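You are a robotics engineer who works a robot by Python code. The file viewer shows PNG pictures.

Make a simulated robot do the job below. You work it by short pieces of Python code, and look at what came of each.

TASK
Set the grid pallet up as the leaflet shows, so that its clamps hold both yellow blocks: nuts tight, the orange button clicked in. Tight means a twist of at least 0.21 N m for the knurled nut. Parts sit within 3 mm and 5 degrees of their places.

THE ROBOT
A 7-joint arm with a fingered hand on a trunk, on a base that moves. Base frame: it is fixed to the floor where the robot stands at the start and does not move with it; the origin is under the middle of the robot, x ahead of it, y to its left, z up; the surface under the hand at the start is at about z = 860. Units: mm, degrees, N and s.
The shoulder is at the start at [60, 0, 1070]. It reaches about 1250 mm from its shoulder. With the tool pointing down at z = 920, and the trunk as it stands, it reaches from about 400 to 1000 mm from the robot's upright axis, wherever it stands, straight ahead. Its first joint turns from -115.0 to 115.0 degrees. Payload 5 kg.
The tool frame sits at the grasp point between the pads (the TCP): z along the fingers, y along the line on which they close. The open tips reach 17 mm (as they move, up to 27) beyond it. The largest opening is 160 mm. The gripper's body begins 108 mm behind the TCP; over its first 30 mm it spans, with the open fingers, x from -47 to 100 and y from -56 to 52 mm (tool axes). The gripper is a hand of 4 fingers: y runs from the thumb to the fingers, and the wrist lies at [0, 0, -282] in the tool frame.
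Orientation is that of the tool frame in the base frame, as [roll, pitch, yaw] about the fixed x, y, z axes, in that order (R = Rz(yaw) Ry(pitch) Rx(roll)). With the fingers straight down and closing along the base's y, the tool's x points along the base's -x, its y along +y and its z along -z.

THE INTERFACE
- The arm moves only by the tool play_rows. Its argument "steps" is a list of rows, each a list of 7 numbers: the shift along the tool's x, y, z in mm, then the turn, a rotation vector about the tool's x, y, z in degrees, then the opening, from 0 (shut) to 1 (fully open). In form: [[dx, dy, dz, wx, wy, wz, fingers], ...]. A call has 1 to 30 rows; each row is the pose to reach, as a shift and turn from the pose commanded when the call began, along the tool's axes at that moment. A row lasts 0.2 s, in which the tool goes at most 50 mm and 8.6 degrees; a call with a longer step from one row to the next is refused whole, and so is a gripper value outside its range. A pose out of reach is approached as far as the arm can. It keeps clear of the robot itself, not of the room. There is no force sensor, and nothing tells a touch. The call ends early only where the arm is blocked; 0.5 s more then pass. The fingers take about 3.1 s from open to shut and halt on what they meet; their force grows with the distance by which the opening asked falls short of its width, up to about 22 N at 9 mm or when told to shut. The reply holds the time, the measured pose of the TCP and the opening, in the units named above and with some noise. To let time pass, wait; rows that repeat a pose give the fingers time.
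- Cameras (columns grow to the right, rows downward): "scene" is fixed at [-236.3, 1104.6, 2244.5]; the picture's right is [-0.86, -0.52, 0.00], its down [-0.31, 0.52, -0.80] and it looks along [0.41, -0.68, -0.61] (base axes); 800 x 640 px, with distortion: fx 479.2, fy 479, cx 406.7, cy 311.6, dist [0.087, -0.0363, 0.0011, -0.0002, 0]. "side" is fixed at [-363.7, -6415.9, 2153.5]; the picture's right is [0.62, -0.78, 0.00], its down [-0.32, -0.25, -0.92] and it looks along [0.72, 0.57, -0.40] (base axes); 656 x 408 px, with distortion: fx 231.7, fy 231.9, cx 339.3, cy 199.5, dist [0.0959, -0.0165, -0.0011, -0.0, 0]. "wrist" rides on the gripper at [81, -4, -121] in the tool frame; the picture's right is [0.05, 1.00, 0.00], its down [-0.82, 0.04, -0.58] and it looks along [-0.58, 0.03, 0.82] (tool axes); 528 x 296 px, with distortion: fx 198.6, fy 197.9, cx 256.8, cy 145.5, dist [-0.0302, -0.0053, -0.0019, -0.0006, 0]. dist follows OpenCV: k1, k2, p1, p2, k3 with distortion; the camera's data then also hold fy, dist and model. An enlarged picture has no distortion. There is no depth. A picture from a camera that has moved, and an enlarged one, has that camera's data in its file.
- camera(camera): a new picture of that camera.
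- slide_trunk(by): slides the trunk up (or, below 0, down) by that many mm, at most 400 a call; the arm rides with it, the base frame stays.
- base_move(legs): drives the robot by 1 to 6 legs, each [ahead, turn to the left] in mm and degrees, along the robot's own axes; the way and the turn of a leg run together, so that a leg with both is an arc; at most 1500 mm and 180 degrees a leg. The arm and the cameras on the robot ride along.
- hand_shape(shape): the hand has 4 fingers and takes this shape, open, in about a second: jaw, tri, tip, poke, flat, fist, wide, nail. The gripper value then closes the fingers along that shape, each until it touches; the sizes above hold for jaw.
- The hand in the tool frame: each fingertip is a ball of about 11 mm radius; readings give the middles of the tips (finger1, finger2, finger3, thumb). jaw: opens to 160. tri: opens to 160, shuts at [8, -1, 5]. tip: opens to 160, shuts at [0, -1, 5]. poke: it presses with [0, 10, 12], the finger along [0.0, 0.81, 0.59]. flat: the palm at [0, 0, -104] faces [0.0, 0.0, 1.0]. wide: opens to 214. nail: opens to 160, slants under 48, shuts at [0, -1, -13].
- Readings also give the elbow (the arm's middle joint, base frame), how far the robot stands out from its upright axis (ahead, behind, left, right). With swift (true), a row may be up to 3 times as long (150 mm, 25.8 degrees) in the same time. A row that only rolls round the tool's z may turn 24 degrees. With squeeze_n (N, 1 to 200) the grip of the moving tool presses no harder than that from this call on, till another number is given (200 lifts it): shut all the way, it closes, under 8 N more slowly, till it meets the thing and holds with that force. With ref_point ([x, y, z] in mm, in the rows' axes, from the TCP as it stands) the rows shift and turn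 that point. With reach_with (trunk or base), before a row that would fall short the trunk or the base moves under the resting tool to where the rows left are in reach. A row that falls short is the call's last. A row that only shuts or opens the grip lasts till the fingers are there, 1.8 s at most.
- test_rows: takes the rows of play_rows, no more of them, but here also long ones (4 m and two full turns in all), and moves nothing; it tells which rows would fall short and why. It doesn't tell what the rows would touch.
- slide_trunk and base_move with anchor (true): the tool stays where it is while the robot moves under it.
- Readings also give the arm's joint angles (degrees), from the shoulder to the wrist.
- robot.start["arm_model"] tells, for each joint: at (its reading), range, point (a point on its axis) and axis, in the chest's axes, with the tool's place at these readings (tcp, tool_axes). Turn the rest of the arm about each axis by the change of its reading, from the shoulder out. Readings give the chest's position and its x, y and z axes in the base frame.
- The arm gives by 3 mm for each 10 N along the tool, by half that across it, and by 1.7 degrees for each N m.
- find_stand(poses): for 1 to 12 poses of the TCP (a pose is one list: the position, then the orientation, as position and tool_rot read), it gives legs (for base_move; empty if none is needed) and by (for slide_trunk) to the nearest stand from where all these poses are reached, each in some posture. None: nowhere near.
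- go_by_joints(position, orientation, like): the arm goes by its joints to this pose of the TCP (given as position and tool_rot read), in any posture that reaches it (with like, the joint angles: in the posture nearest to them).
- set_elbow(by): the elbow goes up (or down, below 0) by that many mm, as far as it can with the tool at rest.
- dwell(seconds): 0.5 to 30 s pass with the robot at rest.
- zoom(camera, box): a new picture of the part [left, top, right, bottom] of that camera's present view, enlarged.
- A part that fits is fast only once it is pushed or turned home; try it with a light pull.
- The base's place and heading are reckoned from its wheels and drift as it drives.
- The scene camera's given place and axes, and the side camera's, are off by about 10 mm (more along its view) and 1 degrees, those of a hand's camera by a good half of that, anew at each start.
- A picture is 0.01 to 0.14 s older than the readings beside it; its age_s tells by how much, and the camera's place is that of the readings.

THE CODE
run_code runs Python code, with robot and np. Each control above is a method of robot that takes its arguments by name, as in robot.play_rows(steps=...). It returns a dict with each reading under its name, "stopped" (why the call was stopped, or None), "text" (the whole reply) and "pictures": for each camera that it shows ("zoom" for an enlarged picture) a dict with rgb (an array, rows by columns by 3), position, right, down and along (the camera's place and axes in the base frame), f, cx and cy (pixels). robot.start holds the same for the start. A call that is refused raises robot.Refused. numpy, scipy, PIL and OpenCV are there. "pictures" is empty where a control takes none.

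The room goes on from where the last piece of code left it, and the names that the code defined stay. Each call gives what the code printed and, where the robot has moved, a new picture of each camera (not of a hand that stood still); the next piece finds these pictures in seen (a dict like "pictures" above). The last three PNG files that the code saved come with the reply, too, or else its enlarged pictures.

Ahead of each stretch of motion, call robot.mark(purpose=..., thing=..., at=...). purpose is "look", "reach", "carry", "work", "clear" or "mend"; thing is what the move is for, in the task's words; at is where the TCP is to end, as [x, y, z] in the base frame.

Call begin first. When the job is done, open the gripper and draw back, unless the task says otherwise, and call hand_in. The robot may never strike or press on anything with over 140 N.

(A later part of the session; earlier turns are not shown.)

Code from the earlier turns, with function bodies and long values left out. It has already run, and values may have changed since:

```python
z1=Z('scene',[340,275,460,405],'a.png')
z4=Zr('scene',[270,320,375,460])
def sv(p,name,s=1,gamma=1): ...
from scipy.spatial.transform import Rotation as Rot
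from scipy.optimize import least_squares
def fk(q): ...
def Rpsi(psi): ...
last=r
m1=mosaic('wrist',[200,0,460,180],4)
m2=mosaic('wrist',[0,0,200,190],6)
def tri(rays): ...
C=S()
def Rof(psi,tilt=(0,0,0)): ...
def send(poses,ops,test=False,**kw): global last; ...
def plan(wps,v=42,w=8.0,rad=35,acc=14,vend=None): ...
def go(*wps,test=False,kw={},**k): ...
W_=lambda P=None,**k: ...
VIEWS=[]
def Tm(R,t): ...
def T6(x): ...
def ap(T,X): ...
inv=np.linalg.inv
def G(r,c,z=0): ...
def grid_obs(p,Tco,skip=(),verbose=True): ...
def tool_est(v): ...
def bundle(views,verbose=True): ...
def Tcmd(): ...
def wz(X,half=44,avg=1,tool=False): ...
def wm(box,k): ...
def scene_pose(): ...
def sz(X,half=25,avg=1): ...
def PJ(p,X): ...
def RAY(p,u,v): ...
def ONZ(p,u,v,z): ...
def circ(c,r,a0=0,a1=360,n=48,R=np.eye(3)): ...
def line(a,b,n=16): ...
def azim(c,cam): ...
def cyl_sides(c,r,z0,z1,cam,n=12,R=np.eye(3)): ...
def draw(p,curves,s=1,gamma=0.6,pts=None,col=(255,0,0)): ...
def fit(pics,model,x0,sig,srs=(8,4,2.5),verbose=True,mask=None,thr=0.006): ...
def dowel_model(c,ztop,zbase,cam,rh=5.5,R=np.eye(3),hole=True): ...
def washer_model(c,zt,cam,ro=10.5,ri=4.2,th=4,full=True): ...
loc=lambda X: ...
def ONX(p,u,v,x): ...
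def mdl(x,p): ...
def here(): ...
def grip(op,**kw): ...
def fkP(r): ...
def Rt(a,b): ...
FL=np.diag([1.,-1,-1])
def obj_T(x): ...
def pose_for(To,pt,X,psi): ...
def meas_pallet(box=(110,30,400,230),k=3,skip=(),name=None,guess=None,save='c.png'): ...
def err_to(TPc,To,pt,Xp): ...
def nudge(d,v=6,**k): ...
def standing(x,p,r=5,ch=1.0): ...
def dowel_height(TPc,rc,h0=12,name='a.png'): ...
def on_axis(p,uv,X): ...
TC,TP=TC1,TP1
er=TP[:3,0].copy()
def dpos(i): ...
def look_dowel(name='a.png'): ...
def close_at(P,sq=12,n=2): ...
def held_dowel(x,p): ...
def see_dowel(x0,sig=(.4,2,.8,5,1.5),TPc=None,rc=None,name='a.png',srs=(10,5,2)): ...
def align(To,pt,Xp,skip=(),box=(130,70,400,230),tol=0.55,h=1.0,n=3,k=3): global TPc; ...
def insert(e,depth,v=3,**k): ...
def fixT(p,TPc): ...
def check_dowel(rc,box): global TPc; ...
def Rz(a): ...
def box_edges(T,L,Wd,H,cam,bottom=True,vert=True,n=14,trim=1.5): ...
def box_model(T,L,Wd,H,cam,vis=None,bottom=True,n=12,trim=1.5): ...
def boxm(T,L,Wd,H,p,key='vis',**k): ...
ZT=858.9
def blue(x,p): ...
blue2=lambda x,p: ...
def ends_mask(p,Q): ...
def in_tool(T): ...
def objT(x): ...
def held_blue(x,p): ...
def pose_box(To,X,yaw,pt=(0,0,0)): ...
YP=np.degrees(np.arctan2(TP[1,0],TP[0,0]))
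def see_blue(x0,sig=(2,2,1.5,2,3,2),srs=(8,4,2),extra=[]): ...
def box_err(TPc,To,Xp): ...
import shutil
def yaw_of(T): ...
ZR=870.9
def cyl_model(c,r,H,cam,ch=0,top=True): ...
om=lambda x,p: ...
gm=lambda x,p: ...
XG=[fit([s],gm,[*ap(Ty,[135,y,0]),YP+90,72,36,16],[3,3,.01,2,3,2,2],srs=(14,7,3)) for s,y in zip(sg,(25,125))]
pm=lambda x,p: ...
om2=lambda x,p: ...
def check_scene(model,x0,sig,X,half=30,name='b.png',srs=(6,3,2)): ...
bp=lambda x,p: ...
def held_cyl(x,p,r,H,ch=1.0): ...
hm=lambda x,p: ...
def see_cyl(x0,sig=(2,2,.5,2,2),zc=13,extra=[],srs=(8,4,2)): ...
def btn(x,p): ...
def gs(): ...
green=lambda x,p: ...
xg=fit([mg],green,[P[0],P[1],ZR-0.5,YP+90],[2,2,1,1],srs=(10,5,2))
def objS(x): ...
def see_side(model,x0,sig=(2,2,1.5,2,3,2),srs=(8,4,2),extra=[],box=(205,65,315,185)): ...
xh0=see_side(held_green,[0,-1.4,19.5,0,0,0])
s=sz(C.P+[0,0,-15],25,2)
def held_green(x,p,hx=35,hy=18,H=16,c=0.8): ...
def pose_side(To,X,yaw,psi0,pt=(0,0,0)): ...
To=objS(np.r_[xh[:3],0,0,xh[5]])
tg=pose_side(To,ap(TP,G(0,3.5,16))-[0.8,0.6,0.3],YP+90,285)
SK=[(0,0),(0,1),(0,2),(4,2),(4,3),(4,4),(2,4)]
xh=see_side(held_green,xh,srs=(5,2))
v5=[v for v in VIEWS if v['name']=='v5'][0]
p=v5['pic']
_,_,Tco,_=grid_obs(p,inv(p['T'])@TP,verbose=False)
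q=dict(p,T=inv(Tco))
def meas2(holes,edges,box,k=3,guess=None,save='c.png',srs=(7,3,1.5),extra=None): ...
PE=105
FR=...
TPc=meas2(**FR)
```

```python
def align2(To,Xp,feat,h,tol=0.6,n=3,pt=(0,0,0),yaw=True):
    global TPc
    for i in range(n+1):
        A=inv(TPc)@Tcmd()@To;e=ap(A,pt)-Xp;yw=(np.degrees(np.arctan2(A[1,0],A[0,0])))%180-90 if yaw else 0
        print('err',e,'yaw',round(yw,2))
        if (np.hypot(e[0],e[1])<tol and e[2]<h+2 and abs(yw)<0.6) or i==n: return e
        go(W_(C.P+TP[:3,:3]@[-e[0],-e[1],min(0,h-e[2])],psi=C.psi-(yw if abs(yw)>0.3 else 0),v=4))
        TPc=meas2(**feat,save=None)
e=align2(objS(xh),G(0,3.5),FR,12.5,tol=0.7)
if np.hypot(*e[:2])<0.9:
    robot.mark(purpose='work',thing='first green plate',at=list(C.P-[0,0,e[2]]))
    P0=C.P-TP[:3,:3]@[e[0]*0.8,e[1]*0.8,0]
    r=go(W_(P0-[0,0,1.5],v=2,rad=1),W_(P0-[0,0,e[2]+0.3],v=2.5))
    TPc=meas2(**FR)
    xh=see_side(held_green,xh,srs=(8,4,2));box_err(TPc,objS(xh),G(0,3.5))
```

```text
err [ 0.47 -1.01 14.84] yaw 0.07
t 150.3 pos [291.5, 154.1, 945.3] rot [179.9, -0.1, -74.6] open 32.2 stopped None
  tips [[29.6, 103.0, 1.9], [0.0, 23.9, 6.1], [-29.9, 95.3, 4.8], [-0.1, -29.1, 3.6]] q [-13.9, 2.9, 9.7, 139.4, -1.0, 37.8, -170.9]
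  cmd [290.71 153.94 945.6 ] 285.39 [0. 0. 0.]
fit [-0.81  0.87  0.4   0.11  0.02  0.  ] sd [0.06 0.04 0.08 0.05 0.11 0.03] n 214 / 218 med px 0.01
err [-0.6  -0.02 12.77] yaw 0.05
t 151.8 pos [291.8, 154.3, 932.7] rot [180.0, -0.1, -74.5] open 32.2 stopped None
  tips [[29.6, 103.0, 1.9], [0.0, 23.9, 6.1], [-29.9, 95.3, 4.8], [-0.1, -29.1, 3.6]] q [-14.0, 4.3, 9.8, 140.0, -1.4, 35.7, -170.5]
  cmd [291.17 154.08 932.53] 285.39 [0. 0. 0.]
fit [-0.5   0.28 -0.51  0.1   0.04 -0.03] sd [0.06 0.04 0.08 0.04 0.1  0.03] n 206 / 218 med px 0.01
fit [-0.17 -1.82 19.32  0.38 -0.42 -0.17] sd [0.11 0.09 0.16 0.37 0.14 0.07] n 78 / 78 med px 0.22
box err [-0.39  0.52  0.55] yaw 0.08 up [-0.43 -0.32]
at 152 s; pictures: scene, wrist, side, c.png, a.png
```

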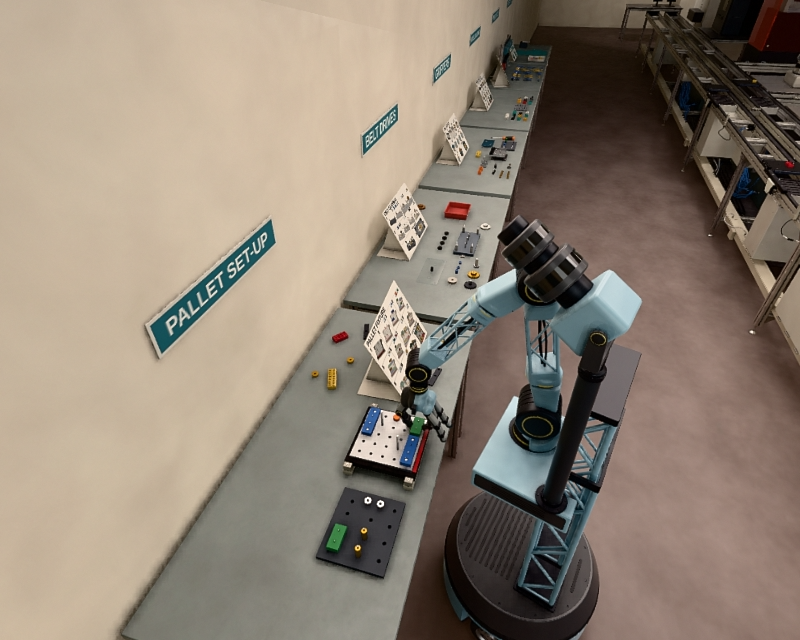

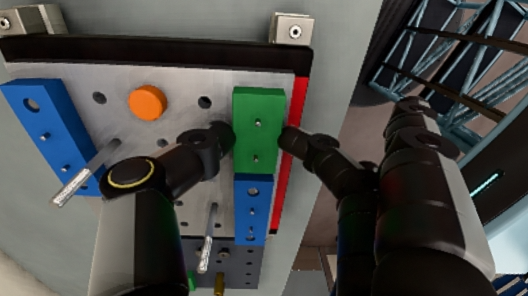

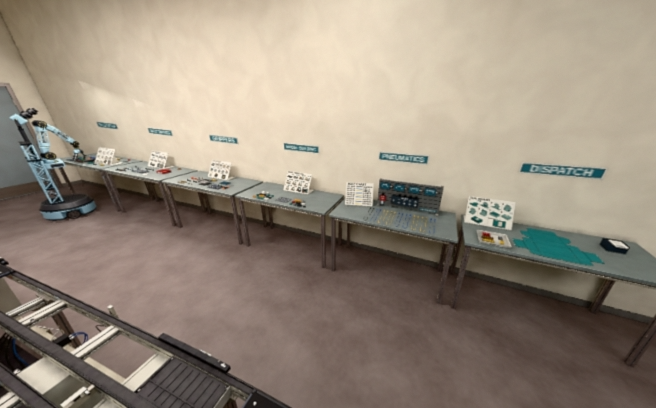

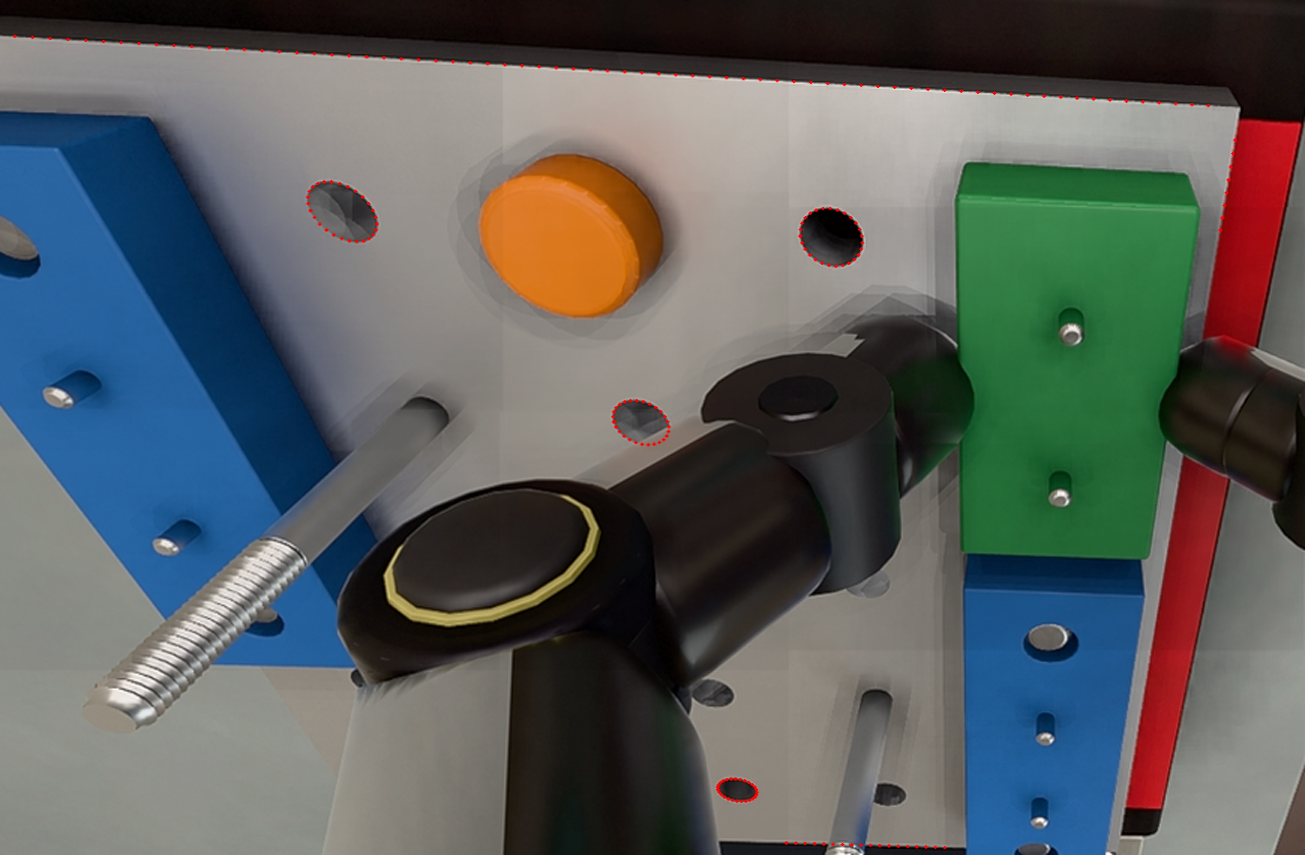

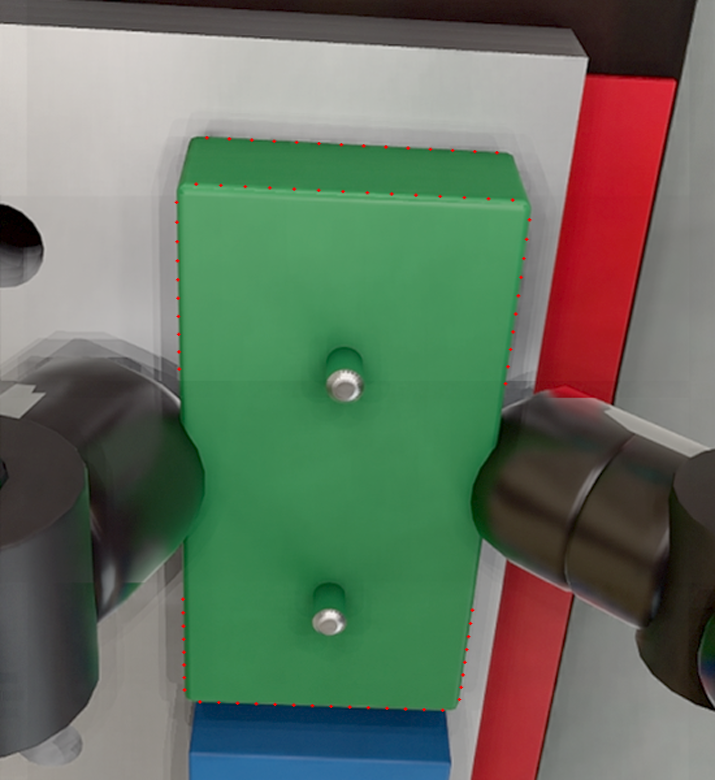

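```python
robot.mark(purpose='clear',thing='first green plate',at=list(C.P+[0,0,80]))
r=grip(47/160)
xr=see_side(held_green,xh,srs=(8,4,2));box_err(TPc,objS(xr),G(0,3.5))
robot.mark(purpose='reach',thing='second green plate',at=[XG[1][0],XG[1][1],890])
P=np.array([XG[1][0],XG[1][1],ZR+50])-[0.8,0.6,0.3]
r=go(W_(C.P+[0,0,30],rad=1,v=25),W_(C.P+[0,0,88]+er*4,psi=275,rad=30),W_(P+[0,0,55],psi=105.5,rad=22),W_(P,v=16),w=8.3)
mg=wm([170,40,350,180],4)
xg=fit([mg],green,[P[0],P[1],ZR-0.5,YP+90],[2,2,1,1],srs=(10,5,2))
in_tool(Tm(Rz(xg[3]),xg[:3]));sv(draw(mg,green(xg,mg),1.3),'b.png')
```

```text
t 153.3 pos [291.8, 154.4, 932.6] rot [179.9, -0.1, -74.5] open 48.1 stopped None
  tips [[30.2, 118.7, -10.9], [0.3, 34.2, 5.9], [-30.0, 122.5, -13.1], [0.3, -37.5, 4.1]] q [-14.0, 4.4, 9.8, 140.0, -1.4, 35.7, -170.4]
  cmd [291.17 154.08 932.53] 285.39 [0. 0. 0.]
fit [-0.09 -1.71 19.83  0.13 -0.38 -0.19] sd [0.11 0.09 0.15 0.36 0.14 0.07] n 78 / 78 med px 0.21
box err [-0.5   0.44  0.05] yaw 0.09 up [-0.17 -0.27]
t 159.3 pos [309.4, 583.2, 921.2] rot [-180.0, 0.0, 105.3] open 48.1 stopped None
  tips [[30.6, 122.8, -13.5], [0.3, 34.2, 5.9], [-30.4, 125.1, -15.7], [0.3, -37.5, 4.1]] q [-28.3, 39.6, 41.5, 96.8, -30.8, 55.6, 65.9]
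  cmd [308.59 583.34 920.6 ] 105.5 [0. 0. 0.]
fit [308.45 584.04 870.27 105.62] sd [0.04 0.08 0.18 0.09] n 96 / 96 med px 0.2
in tool [ 0.72  0.05 50.33] long axis [57.3  -0.12  0.  ] up [  0.    0.  -57.3]
at 159 s; pictures: scene, wrist, side, a.png, b.png
```

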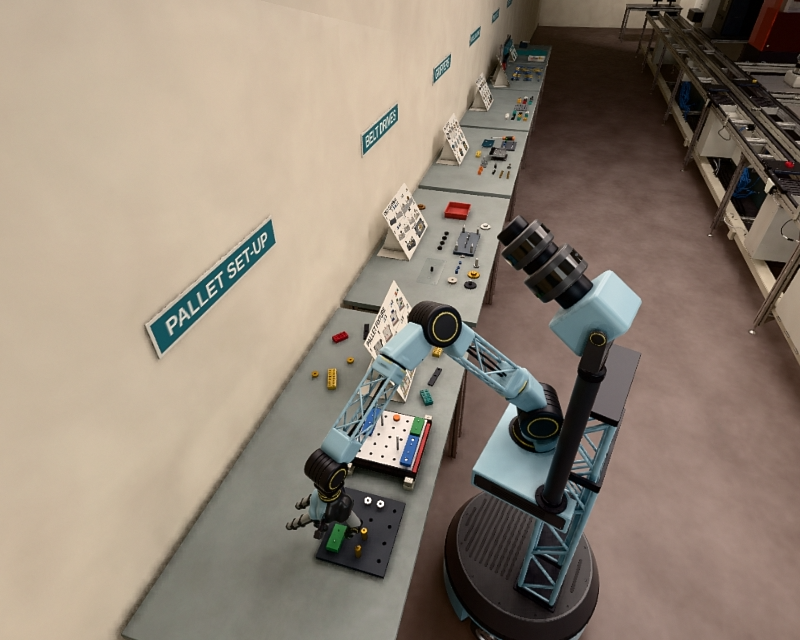

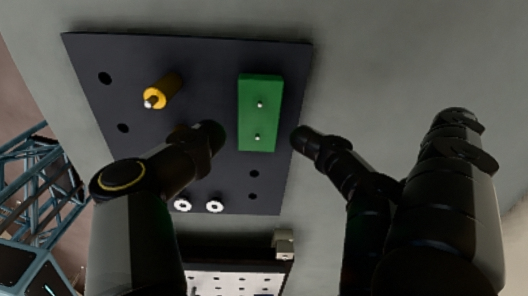

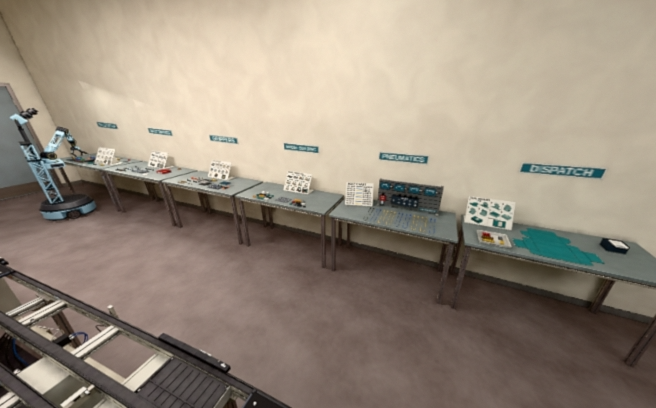

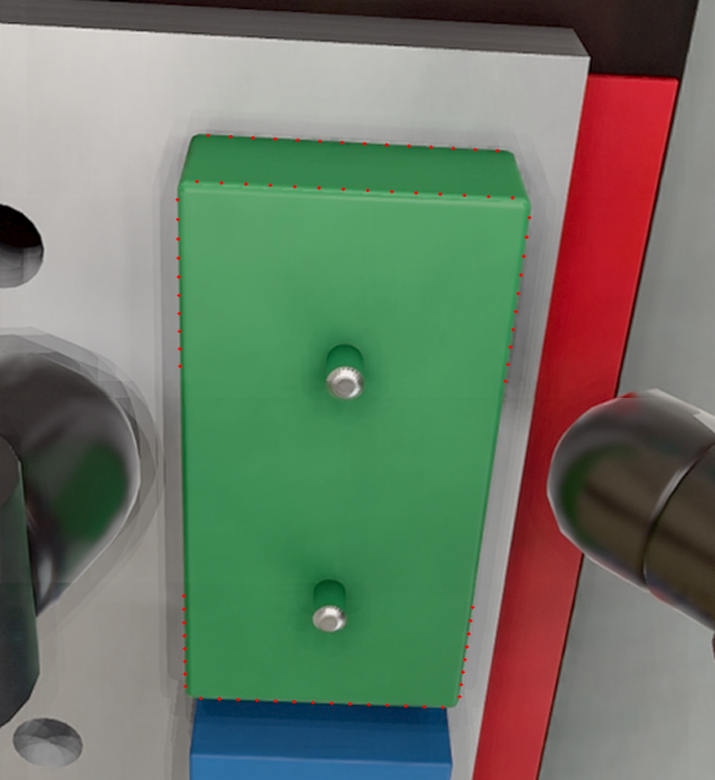

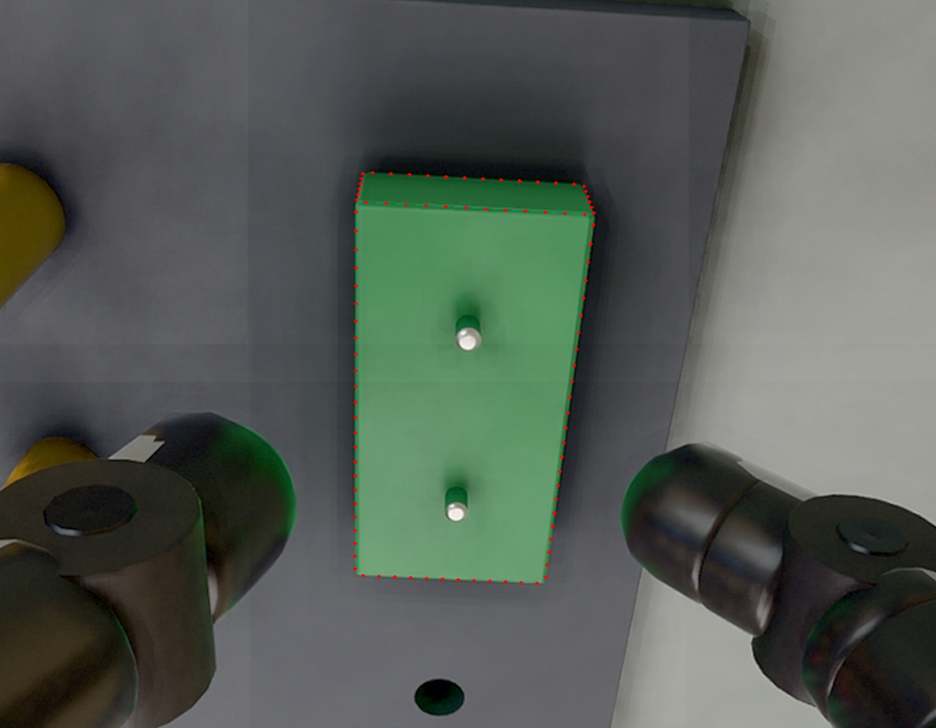

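```python
r=go(W_(np.array([xg[0],xg[1],889.9])+C.R@[0,1.5,0],v=14))
r=send([here()]*3,[0,0,0],squeeze_n=16)
xh0=see_side(held_green,[0,-1.7,19.4,0,0,0]);shutil.copy('a.png','b.png')
robot.mark(purpose='carry',thing='second green plate',at=list(ap(TP,G(4,0.5,19))))
To=objS(np.r_[xh0[:3],0,0,xh0[5]])
tg=pose_side(To,ap(TP,G(4,0.5,14.5))-[1.2,0.6,0.3],YP+90,105);print(tg)
r=go(W_(C.P+[0,0,16],v=5,rad=1),W_(C.P+[0,0,78],rad=30),W_(tg['P']+[0,0,18],psi=tg['psi'],rad=14,v=36),dict(tg,v=9),acc=12)
BK=dict(holes=[(3,0),(2,0),(3,1),(2,1)],edges=[([-20,PE,0],[100,PE,0]),([PE,100,0],[PE,85,0])],box=(100,50,320,160))
TPc=meas2(**BK)
xh=see_side(held_green,xh0,srs=(5,2));box_err(TPc,objS(xh),G(4,0.5))
```

```text
t 160.5 pos [311.4, 583.9, 891.6] rot [179.9, 0.0, 105.3] open 48.1 stopped None
  tips [[30.6, 122.8, -13.5], [0.3, 34.2, 5.9], [-30.4, 125.1, -15.7], [0.3, -37.5, 4.1]] q [-28.0, 42.3, 42.0, 97.6, -34.2, 53.5, 68.3]
  cmd [309.89 584.44 889.9 ] 105.5 [0. 0. 0.]
t 162.4 pos [311.2, 584.0, 891.3] rot [-180.0, 0.0, 105.3] open 32.3 stopped None
  tips [[30.0, 105.1, 0.3], [0.2, 23.9, 5.5], [-30.0, 104.7, -0.5], [-0.2, -28.4, 4.4]] q [-28.0, 42.4, 42.1, 97.6, -34.1, 53.6, 68.3]
  cmd [309.89 584.44 889.9 ] 105.5 [0. 0. 0.]
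fit [ 1.14 -2.3  18.73  3.45  1.69 -0.11] sd [0.12 0.12 0.18 0.47 0.19 0.08] n 75 / 78 med px 0.34
{'P': array([417.38, 311.49, 946.14]), 'psi': np.float64(105.4093189342905), 'tilt': array([ 0.,  0., -0.])}
t 166.3 pos [417.9, 312.1, 946.1] rot [-180.0, 0.0, 105.3] open 32.5 stopped None
  tips [[30.3, 93.8, 3.9], [0.2, 23.9, 5.5], [-29.8, 95.2, 5.1], [-0.2, -28.4, 4.4]] q [5.3, 27.3, 47.3, 114.7, -26.4, 49.2, 41.4]
  cmd [417.38 311.49 946.14] 105.41 [ 0.  0. -0.]
fit [ 0.33 -0.42  0.02  0.07 -0.06  0.1 ] sd [0.08 0.06 0.19 0.16 0.18 0.06] n 154 / 168 med px 0.03
fit [ 0.32 -1.49 19.21  0.72  0.37 -0.26] sd [0.13 0.1  0.18 0.42 0.16 0.07] n 78 / 78 med px 0.25
box err [-0.73 -0.78 13.55] yaw 0.05 up [ 0.78 -0.3 ]
at 166 s; pictures: scene, wrist, side, b.png, c.png, a.png
```

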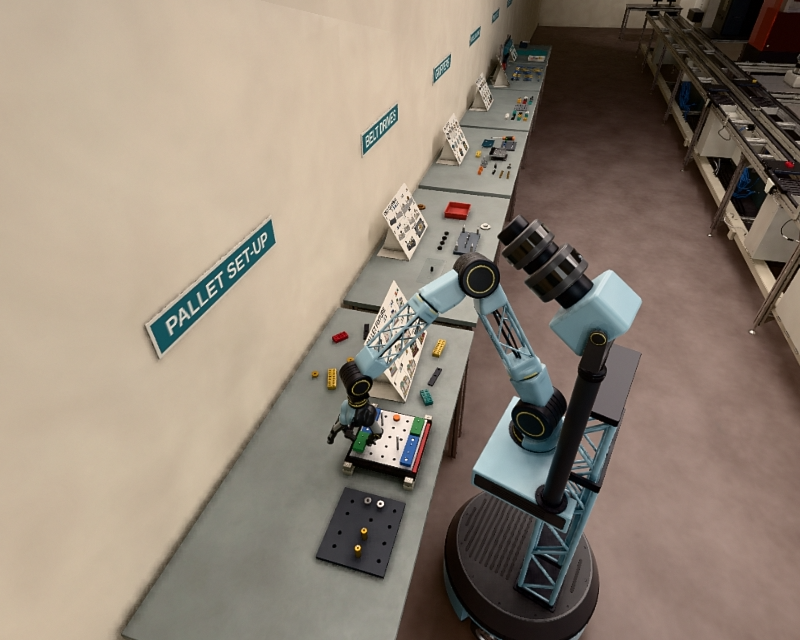

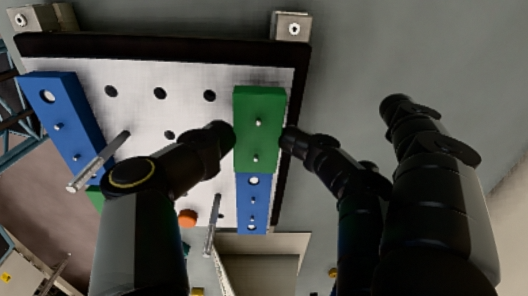

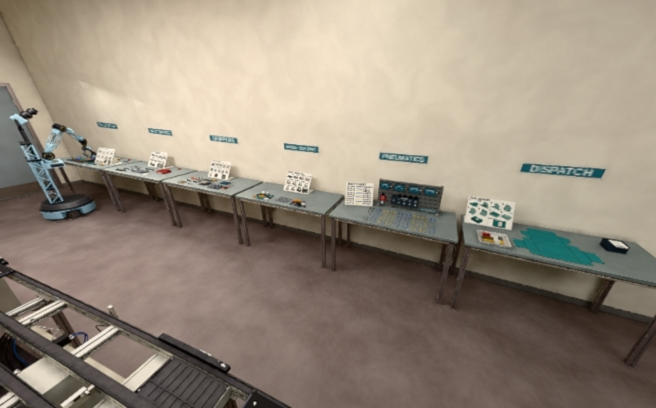

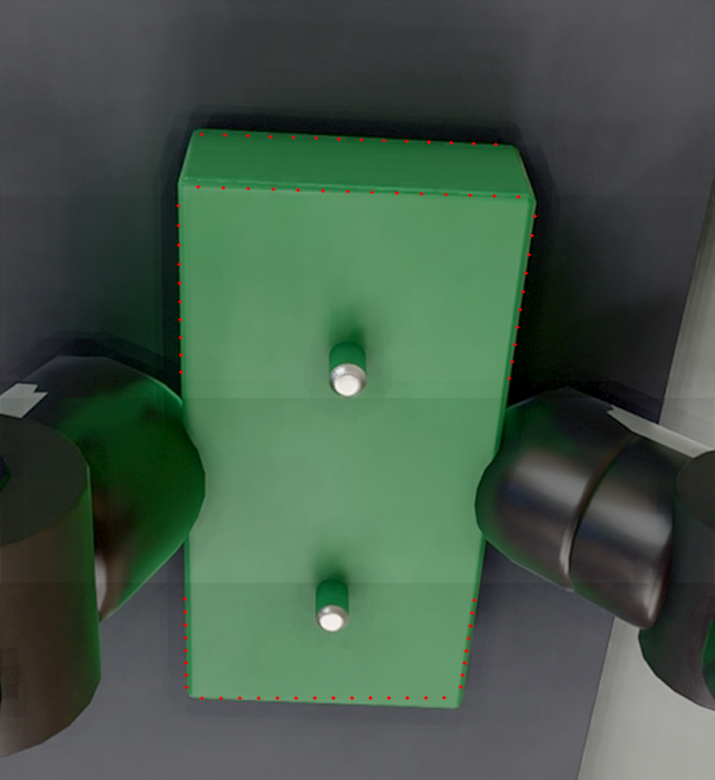

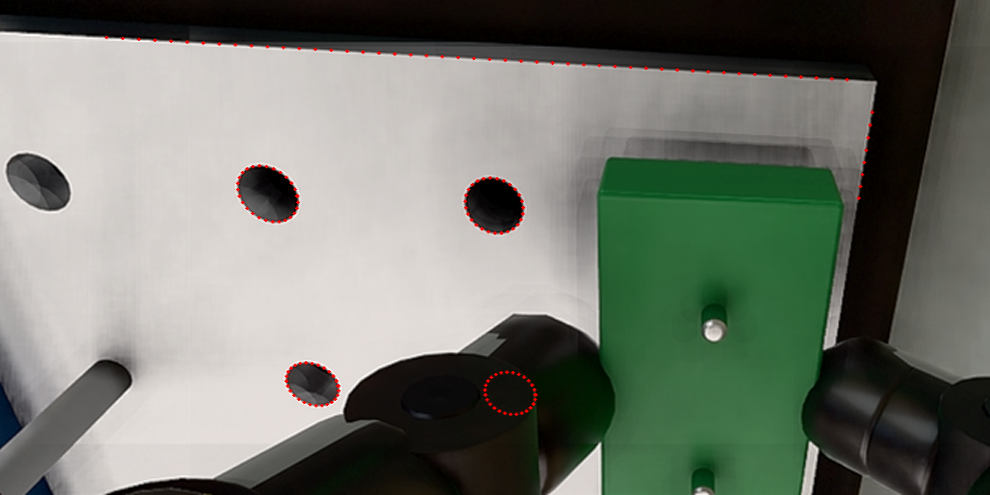

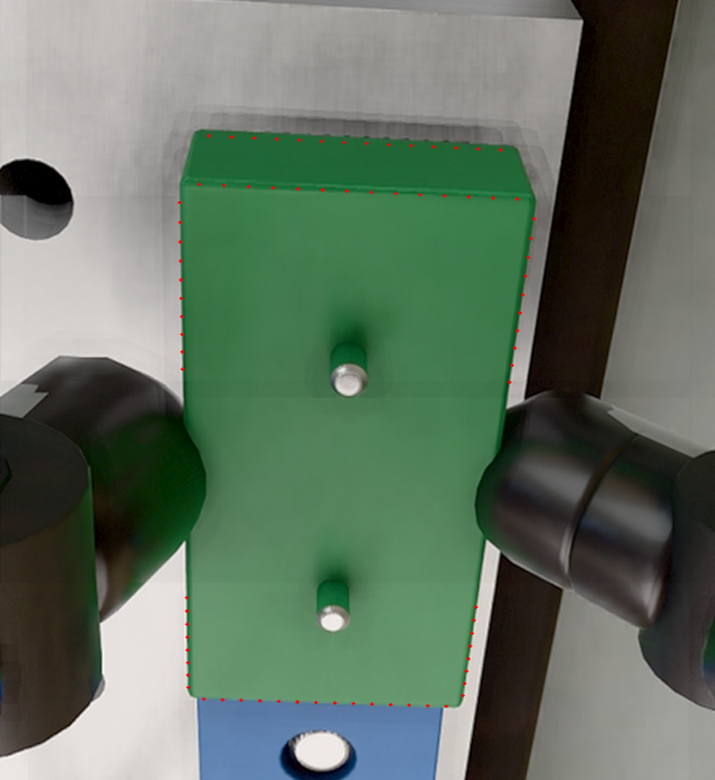

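```python
xh=see_side(held_green,[0.6,-1.4,19.6,0,0.6,-0.25],srs=(6,3,2));shutil.copy('a.png','b.png')
BK=dict(holes=[(3,0),(2,0),(1,0),(2,1)],edges=[([-60,PE,0],[100,PE,0]),([PE,100,0],[PE,85,0])],box=(50,50,320,160))
TPc=meas2(**BK,save=None)
box_err(TPc,objS(xh),G(4,0.5))
```

```text
fit [ 0.73 -1.41 19.01  0.34 -0.37 -0.24] sd [0.11 0.09 0.16 0.38 0.15 0.06] n 78 / 78 med px 0.25
fit [ 0.33 -0.45  0.01  0.02 -0.1   0.11] sd [0.08 0.04 0.19 0.14 0.13 0.04] n 184 / 184 med px 0.01
box err [-0.63 -0.36 13.75] yaw 0.03 up [0.43 0.39]
at 166 s; pictures: a.png, b.png
```

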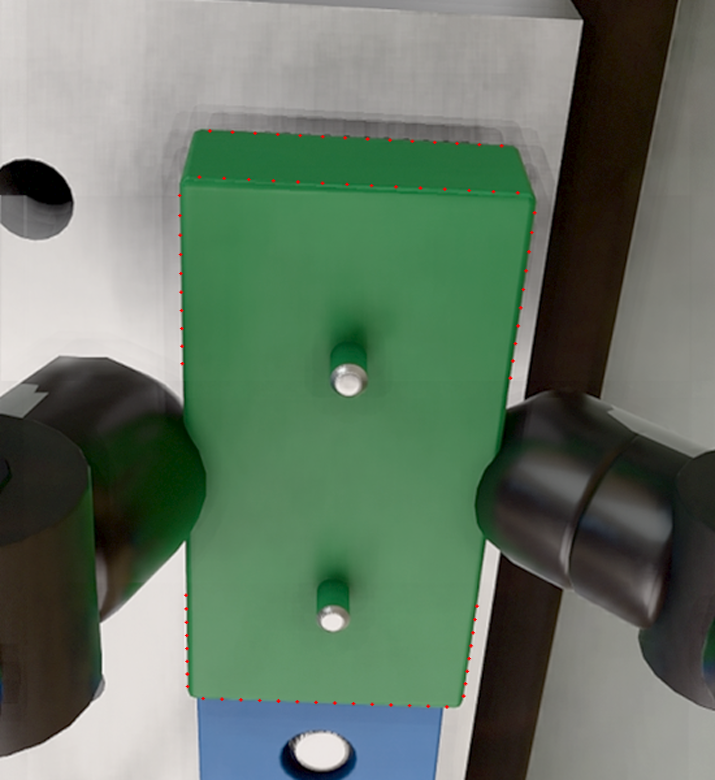

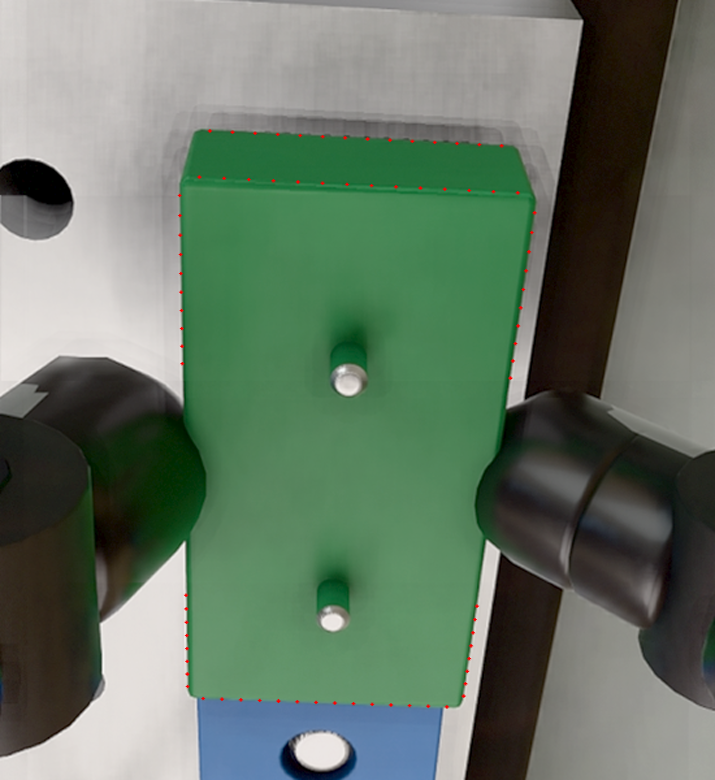

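```python
e,yw,up=box_err(TPc,objS(xh),G(4,0.5))
robot.mark(purpose='work',thing='second green plate',at=list(C.P-[0,0,e[2]]))
P0=C.P-TP[:3,:3]@[e[0]*0.9,e[1]*0.9,0]
r=go(W_(P0-[0,0,1.5],v=2,rad=1),W_(P0-[0,0,e[2]+0.3],v=2.5))
TPc=meas2(**BK,save=None)
xh=see_side(held_green,xh,srs=(6,3,2));box_err(TPc,objS(xh),G(4,0.5))
g={'y1':ONZ(z4,441,262,878),'red':ONZ(z4,480,73,878),'y2':ONZ(z1,592,355,878),'teal':ONZ(z1,531,595,878)};print(g)
SB={k:sz(v-[0,0,8],22,2) for k,v in g.items()}
sv(np.vstack([np.hstack([SB[k]['rgb'][40:600,100:700] for k in ks]) for ks in (('y1','red'),('y2','teal'))]),'b.png',1,0.7)
```

```text
box err [-0.63 -0.36 13.75] yaw 0.03 up [0.43 0.39]
t 167.9 pos [418.9, 311.8, 932.5] rot [-180.0, 0.0, 105.3] open 32.5 stopped None
  tips [[30.3, 93.8, 3.9], [0.2, 23.9, 5.5], [-29.8, 95.2, 5.1], [-0.2, -28.4, 4.4]] q [4.4, 28.4, 46.2, 115.1, -27.5, 47.8, 42.1]
  cmd [417.84 311.96 932.1 ] 105.41 [ 0.  0. -0.]
fit [-0.3   0.24 -0.39  0.02 -0.08  0.1 ] sd [0.07 0.04 0.18 0.13 0.11 0.04] n 183 / 184 med px 0.0
fit [ 0.71 -1.53 18.89  0.5  -0.61 -0.22] sd [0.11 0.09 0.16 0.37 0.15 0.07] n 78 / 78 med px 0.28
box err [ 0.42 -0.75  0.24] yaw 0.02 up [0.58 0.63]
{'y1': array([724.13,  87.35, 878.  ]), 'red': array([ 849.33, -130.81,  878.  ]), 'y2': array([ 444.29, -292.13,  878.  ]), 'teal': array([353.  , -21.63, 878.  ])}
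at 168 s; pictures: scene, wrist, side, a.png, b.png
```

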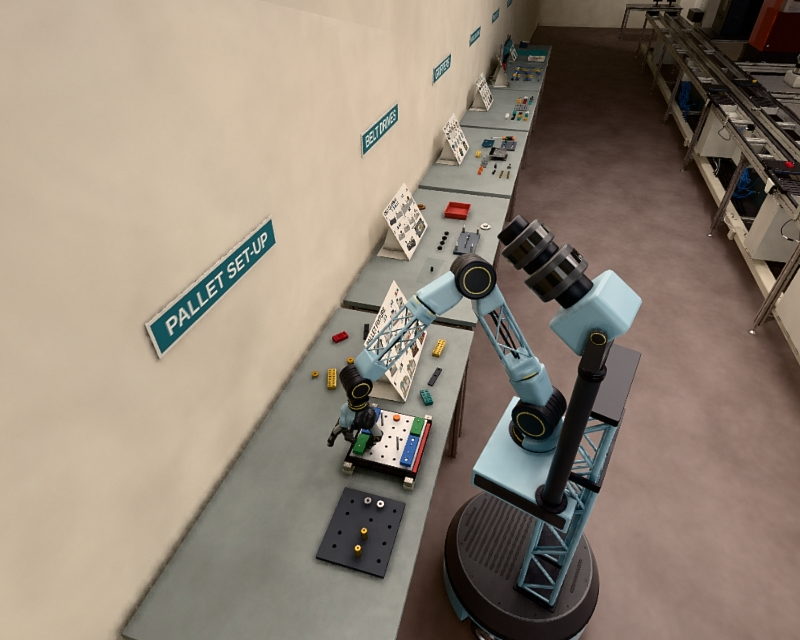

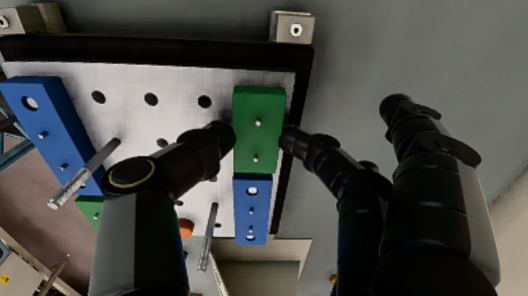

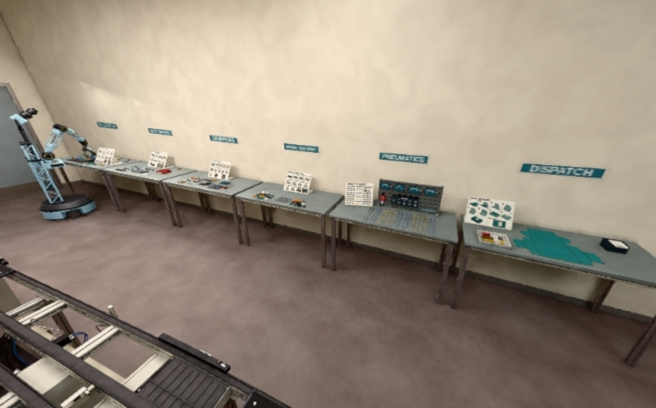

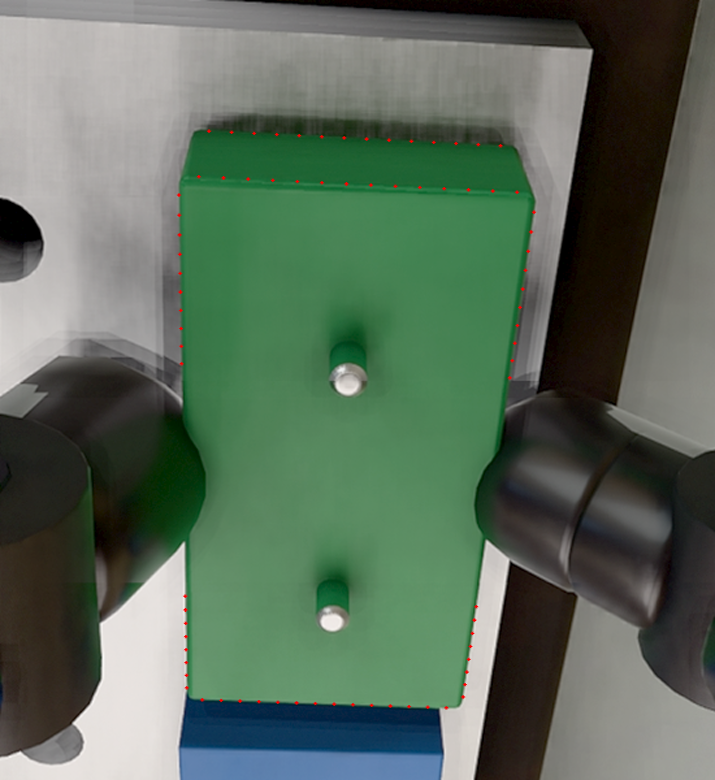

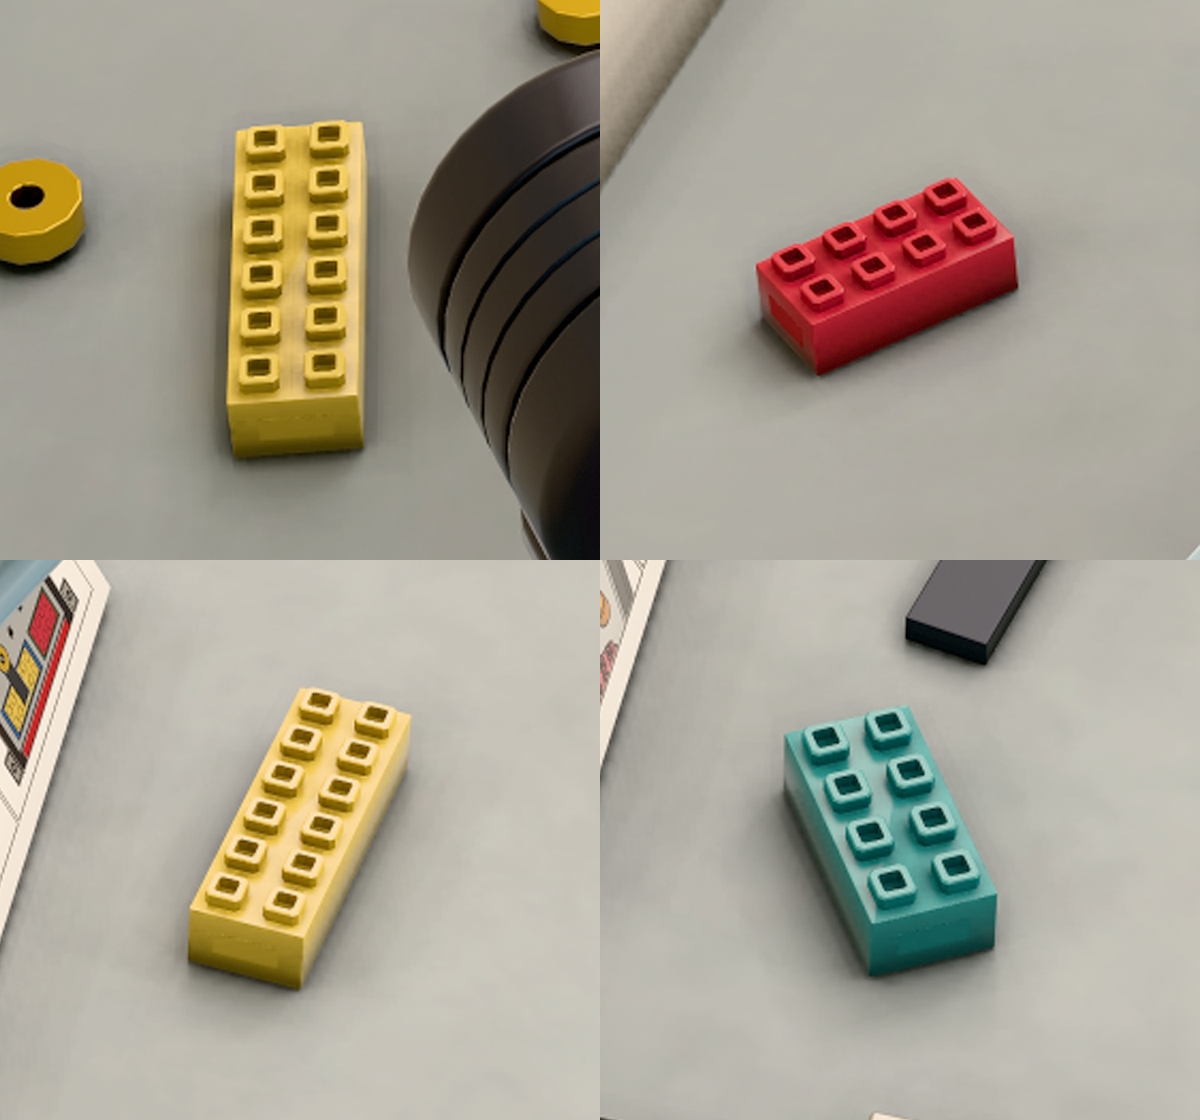

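```python
cn={'y1':[(237,130),(362,122),(356,397),(227,404)],'red':[(157,265),(355,178),(414,237),(215,322)],'y2':[(302,128),(410,154),(303,372),(191,347)],'teal':[(184,171),(307,145),(397,335),(270,361)]}
XK={};ims=[]
for k,c in cn.items():
    p=SB[k];Q=np.array([ONZ(p,u+100,v+40,ZT+19.2) for u,v in c]);d1,d2=Q[1]-Q[0]+Q[2]-Q[3],Q[3]-Q[0]+Q[2]-Q[1]
    d=d1 if np.linalg.norm(d1)>np.linalg.norm(d2) else d2;a=np.degrees(np.arctan2(d[1],d[0]))%180
    x=fit([p],gm,[*Q.mean(0)[:2],ZT,a,96 if k[0]=='y' else 64,32,19.2],[2,2,.01,2,1,1,1],srs=(5,3,2));XK[k]=x
    print(k,ap(inv(TP),x[:3]),'local yaw',x[3]-YP);ims.append(draw(p,gm(x,p))[40:600,100:700])
sv(np.vstack([np.hstack(ims[:2]),np.hstack(ims[2:])]),'b.png')
for n,uv,z in [('lf L',(427,626),ZT+2),('lf R',(534,286),ZT+2),('base L',(189,585),ZT+2)]: print(n,ONZ(z1,*uv,z),ap(inv(TP),ONZ(z1,*uv,z)))
# leaflet's top corners: scene + wrist
m2['T']=Tm(Rof(180.1),[495.5,168.2,1193.7])@TC; m1['T']=m2['T']
LT,e=tri([RAY(z1,221,343),RAY(m2,1199-93,1139-247)]);print('top L',LT,ap(inv(TP),LT),e)
LR=ONZ(z1,369,25,LT[2]);print('top R',LR,ap(inv(TP),LR))
for n,uv,z in [('n1',(364,245),ZT+10),('n2',(525,182),ZT+10),('s1',(598,52),ZT+8)]: print(n,ONZ(z4,*uv,z),ap(inv(TP),ONZ(z4,*uv,z)))
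print('s2',ONZ(z1,571,497,ZT+8),ap(inv(TP),ONZ(z1,571,497,ZT+8)))
```

```text
fit [723.03  88.78 858.9  127.27  95.8   31.58  19.69] sd [0.11 0.13 0.01 0.07 0.21 0.07 0.17] n 126 / 126 med px 0.45
y1 [ 315.9  -237.77  -54.31] local yaw 111.75412001466705
fit [ 851.75 -131.75  858.9    67.4    63.65   31.56   18.42] sd [0.09 0.1  0.01 0.15 0.12 0.14 0.11] n 126 / 126 med px 0.26
red [ 380.94 -484.7   -54.31] local yaw 51.88188049731082
fit [ 445.13 -294.14  858.9   100.4    95.91   31.62   19.58] sd [0.09 0.17 0.01 0.07 0.23 0.08 0.17] n 126 / 126 med px 0.3
y2 [ -54.3  -532.39  -54.31] local yaw 84.88751923069412
fit [353.78 -21.05 858.9  138.88  63.47  31.61  20.04] sd [0.07 0.12 0.01 0.1  0.17 0.07 0.17] n 126 / 126 med px 0.26
teal [ -69.26 -244.82  -54.31] local yaw 123.36441509726481
lf L [413.28  34.39 860.9 ] [   2.9  -207.31  -52.31]
lf R [ 542.26 -364.86  860.9 ] [  20.37 -626.51  -52.31]
base L [595.55  95.78 860.9 ] [ 194.94 -196.92  -52.31]
top L [ 556.24   84.48 1124.81] [ 154.04 -197.29  211.6 ] [0.08, 0.08]
top R [ 684.91 -315.52 1124.81] [ 171.02 -617.14  211.6 ]
n1 [801.05  99.49 868.9 ] [ 393.95 -248.32  -44.31]
n2 [728.6  -38.94 868.9 ] [ 287.11 -362.33  -44.31]
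s1 [ 779.37 -225.83  866.9 ] [ 286.02 -555.98  -46.31]
s2 [ 382.25 -141.03  866.9 ] [ -73.93 -368.03  -46.31]
at 168 s; pictures: b.png
```

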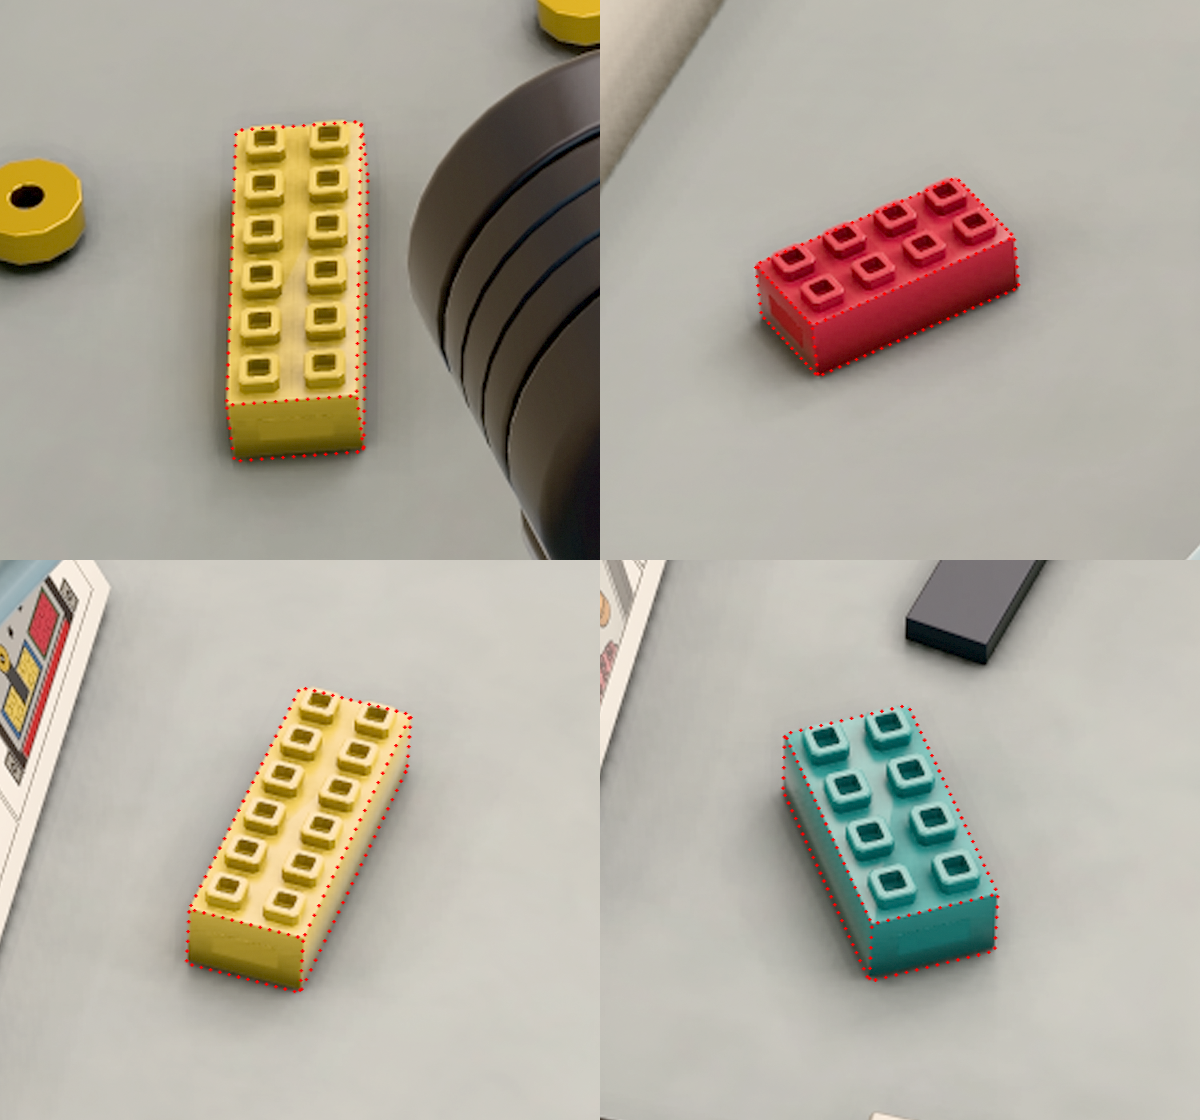

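```python
from scipy.spatial import cKDTree
def quad(a,b,c,d,n=60,m=45):
    u=np.linspace(0,1,n)[:,None,None];v=np.linspace(0,1,m)[None,:,None];a,b,c,d=[np.array(q,float) for q in (a,b,c,d)]
    return ((a*(1-u)+b*u)*(1-v)+(d*(1-u)+c*u)*v).reshape(-1,3)
LF=[quad([3,-207,-53],[20,-627,-53],[171,-617,212],[154,-197,212]),quad([3,-207,-52],[20,-627,-52],[212,-617,-52],[195,-197,-52],40,20)]
for y,dr in ((-245,2),(-578,15)): LF.append(quad([5+dr,y,-52],[190+dr,y,-52],[125+dr,y,155],[123+dr,y,155],20,25))
OBS={'leaflet':cKDTree(ap(TP,np.vstack(LF))),'stud11':cKDTree(ap(TP,line(G(1,1),G(1,1,69),40))),'stud33':cKDTree(ap(TP,line(G(3,3),G(3,3,69),40)))}
ORAD={'leaflet':2,'stud11':4,'stud33':4}
def hand_spheres(op,shape='tip'):
    g=op*160/2;S_=[]
    def ch(pts,rs):
        for (a,ra),(b,rb) in zip(zip(pts,rs),zip(pts[1:],rs[1:])):
            for t in np.linspace(0,1,6): S_.append(np.r_[np.array(a)*(1-t)+np.array(b)*t,ra*(1-t)+rb*t])
    if shape=='nail' and g<26:
        ch([[0,g+11,-12],[0,g+32,-25],[0,g*0.6+57,-60],[0,45,-110]],[12,14,16,17]);ch([[0,-g-13,-14],[0,-g-33,-25],[0,-g*0.6-55,-63],[0,-40,-110]],[14,17,21,20])
    else:
        ch([[0,g+11,6],[0,g*0.8+30,-17],[0,g*0.45+48,-54],[0,45,-110]],[12,14,16,17]);ch([[0,-g-13,4],[0,-g*0.9-23,-22],[0,-g*0.45-50,-57],[0,-40,-110]],[14,17,21,20])
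    for x in (-30,30):
        ch([[x,125,-15],[x,45,-110]],[13,17]);ch([[x,95,4],[x,45,-110]],[13,17])
    S_+=[[85,-5,-125,24],[55,-5,-130,15],[0,0,-150,58],[-52,0,-140,22],[0,0,-200,48],[0,0,-240,48],[0,0,-282,60]]
    return np.array(S_,float)
def ik3(P,R,q3,chest):
    Pl=np.array(P)-chest;az=np.degrees(np.arctan2(Pl[1],Pl[0]-60))
    def f(q):
        T,_=fk(np.r_[q[:2],q3,q[2:]]);return np.r_[T[:3,3]-Pl,Rot.from_matrix(T[:3,:3].T@R).as_rotvec()*500]
    psi=np.degrees(np.arctan2(R[1,0],R[0,0]))
    s=least_squares(f,[-az+q3*0.5,35,100,-q3*0.5,50,(90.5-(psi-az)+180)%360-180]);q=np.r_[s.x[:2],q3,s.x[2:]]
    return q,fk(q)[1]+chest
def clear(*wps,shape='tip',held=None,q3=None,arm=False,**k):
    poses,ops=plan(list(wps),**k);best={};prev=(C.P,C.psi,C.tilt);op=C.op;chest=np.array(last['chest position'])
    for i,((P,psi,tl),o) in enumerate(zip(poses,ops)):
        op=op+np.clip(o-op,-0.064,0.064)
        H=hand_spheres(op if held is None else held[0]/160,shape)
        if held is not None and len(held)>1: H=np.vstack([H,held[1]])
        for t in (0.33,0.66,1):
            Pp=prev[0]+(P-prev[0])*t;R=Rof(prev[1]+(psi-prev[1])*t,tl);X=Pp+H[:,:3]@R.T
            for n,tr in OBS.items():
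                d=(tr.query(X)[0]-H[:,3]-ORAD[n]);j=d.argmin()
                if d[j]<best.get(n,(1e9,))[0]: best[n]=(round(d[j]),i,H[j,:3].round().tolist())
            d=485-(ap(inv(TP),X)[:,0]+H[:,3]).max()
            if d<best.get('wall',(1e9,))[0]: best['wall']=(round(d),i)
        if arm and (i%3==0 or i==len(poses)-1):
            q,pts=ik3(P,R,last['joint angles'][2] if q3 is None else q3,chest);X=np.r_[line(pts[5],pts[3],15),line(pts[3],pts[1],10)]
            d=OBS['leaflet'].query(X)[0].min()-55
            if d<best.get('arm',(1e9,))[0]: best['arm']=(round(d),i,q.round().tolist())
        prev=(P,psi,tl)
    print(len(poses),'rows',best,'fingers at end',round(op*160))
x=XK['y1'];P=np.array([x[0],x[1],ZT+52])-[1.5,0.3,0.5];psi=x[3]+90
path=[W_(C.P+[0,0,40],rad=16),W_(ap(TP,[215,10,62]),psi=150,op=112/160,rad=50),W_(ap(TP,[312,-170,45]),psi=205,rad=40),W_(P+[0,0,20],psi=psi,rad=14,v=30),W_(P,v=14)]
C.op=47/160;clear(*path,arm=True,q3=35);C.op=0
```

```text
19 rows {'leaflet': (56, 13, [85.0, -5.0, -125.0]), 'stud11': (40, 0, [0.0, -61.0, -57.0]), 'stud33': (53, 4, [0.0, -60.0, -29.0]), 'wall': (100, 16), 'arm': (71, 18, [14.0, 48.0, 35.0, 79.0, -29.0, 62.0, -102.0])} fingers at end 112
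at 168 s; pictures: none, as the robot has not moved
```

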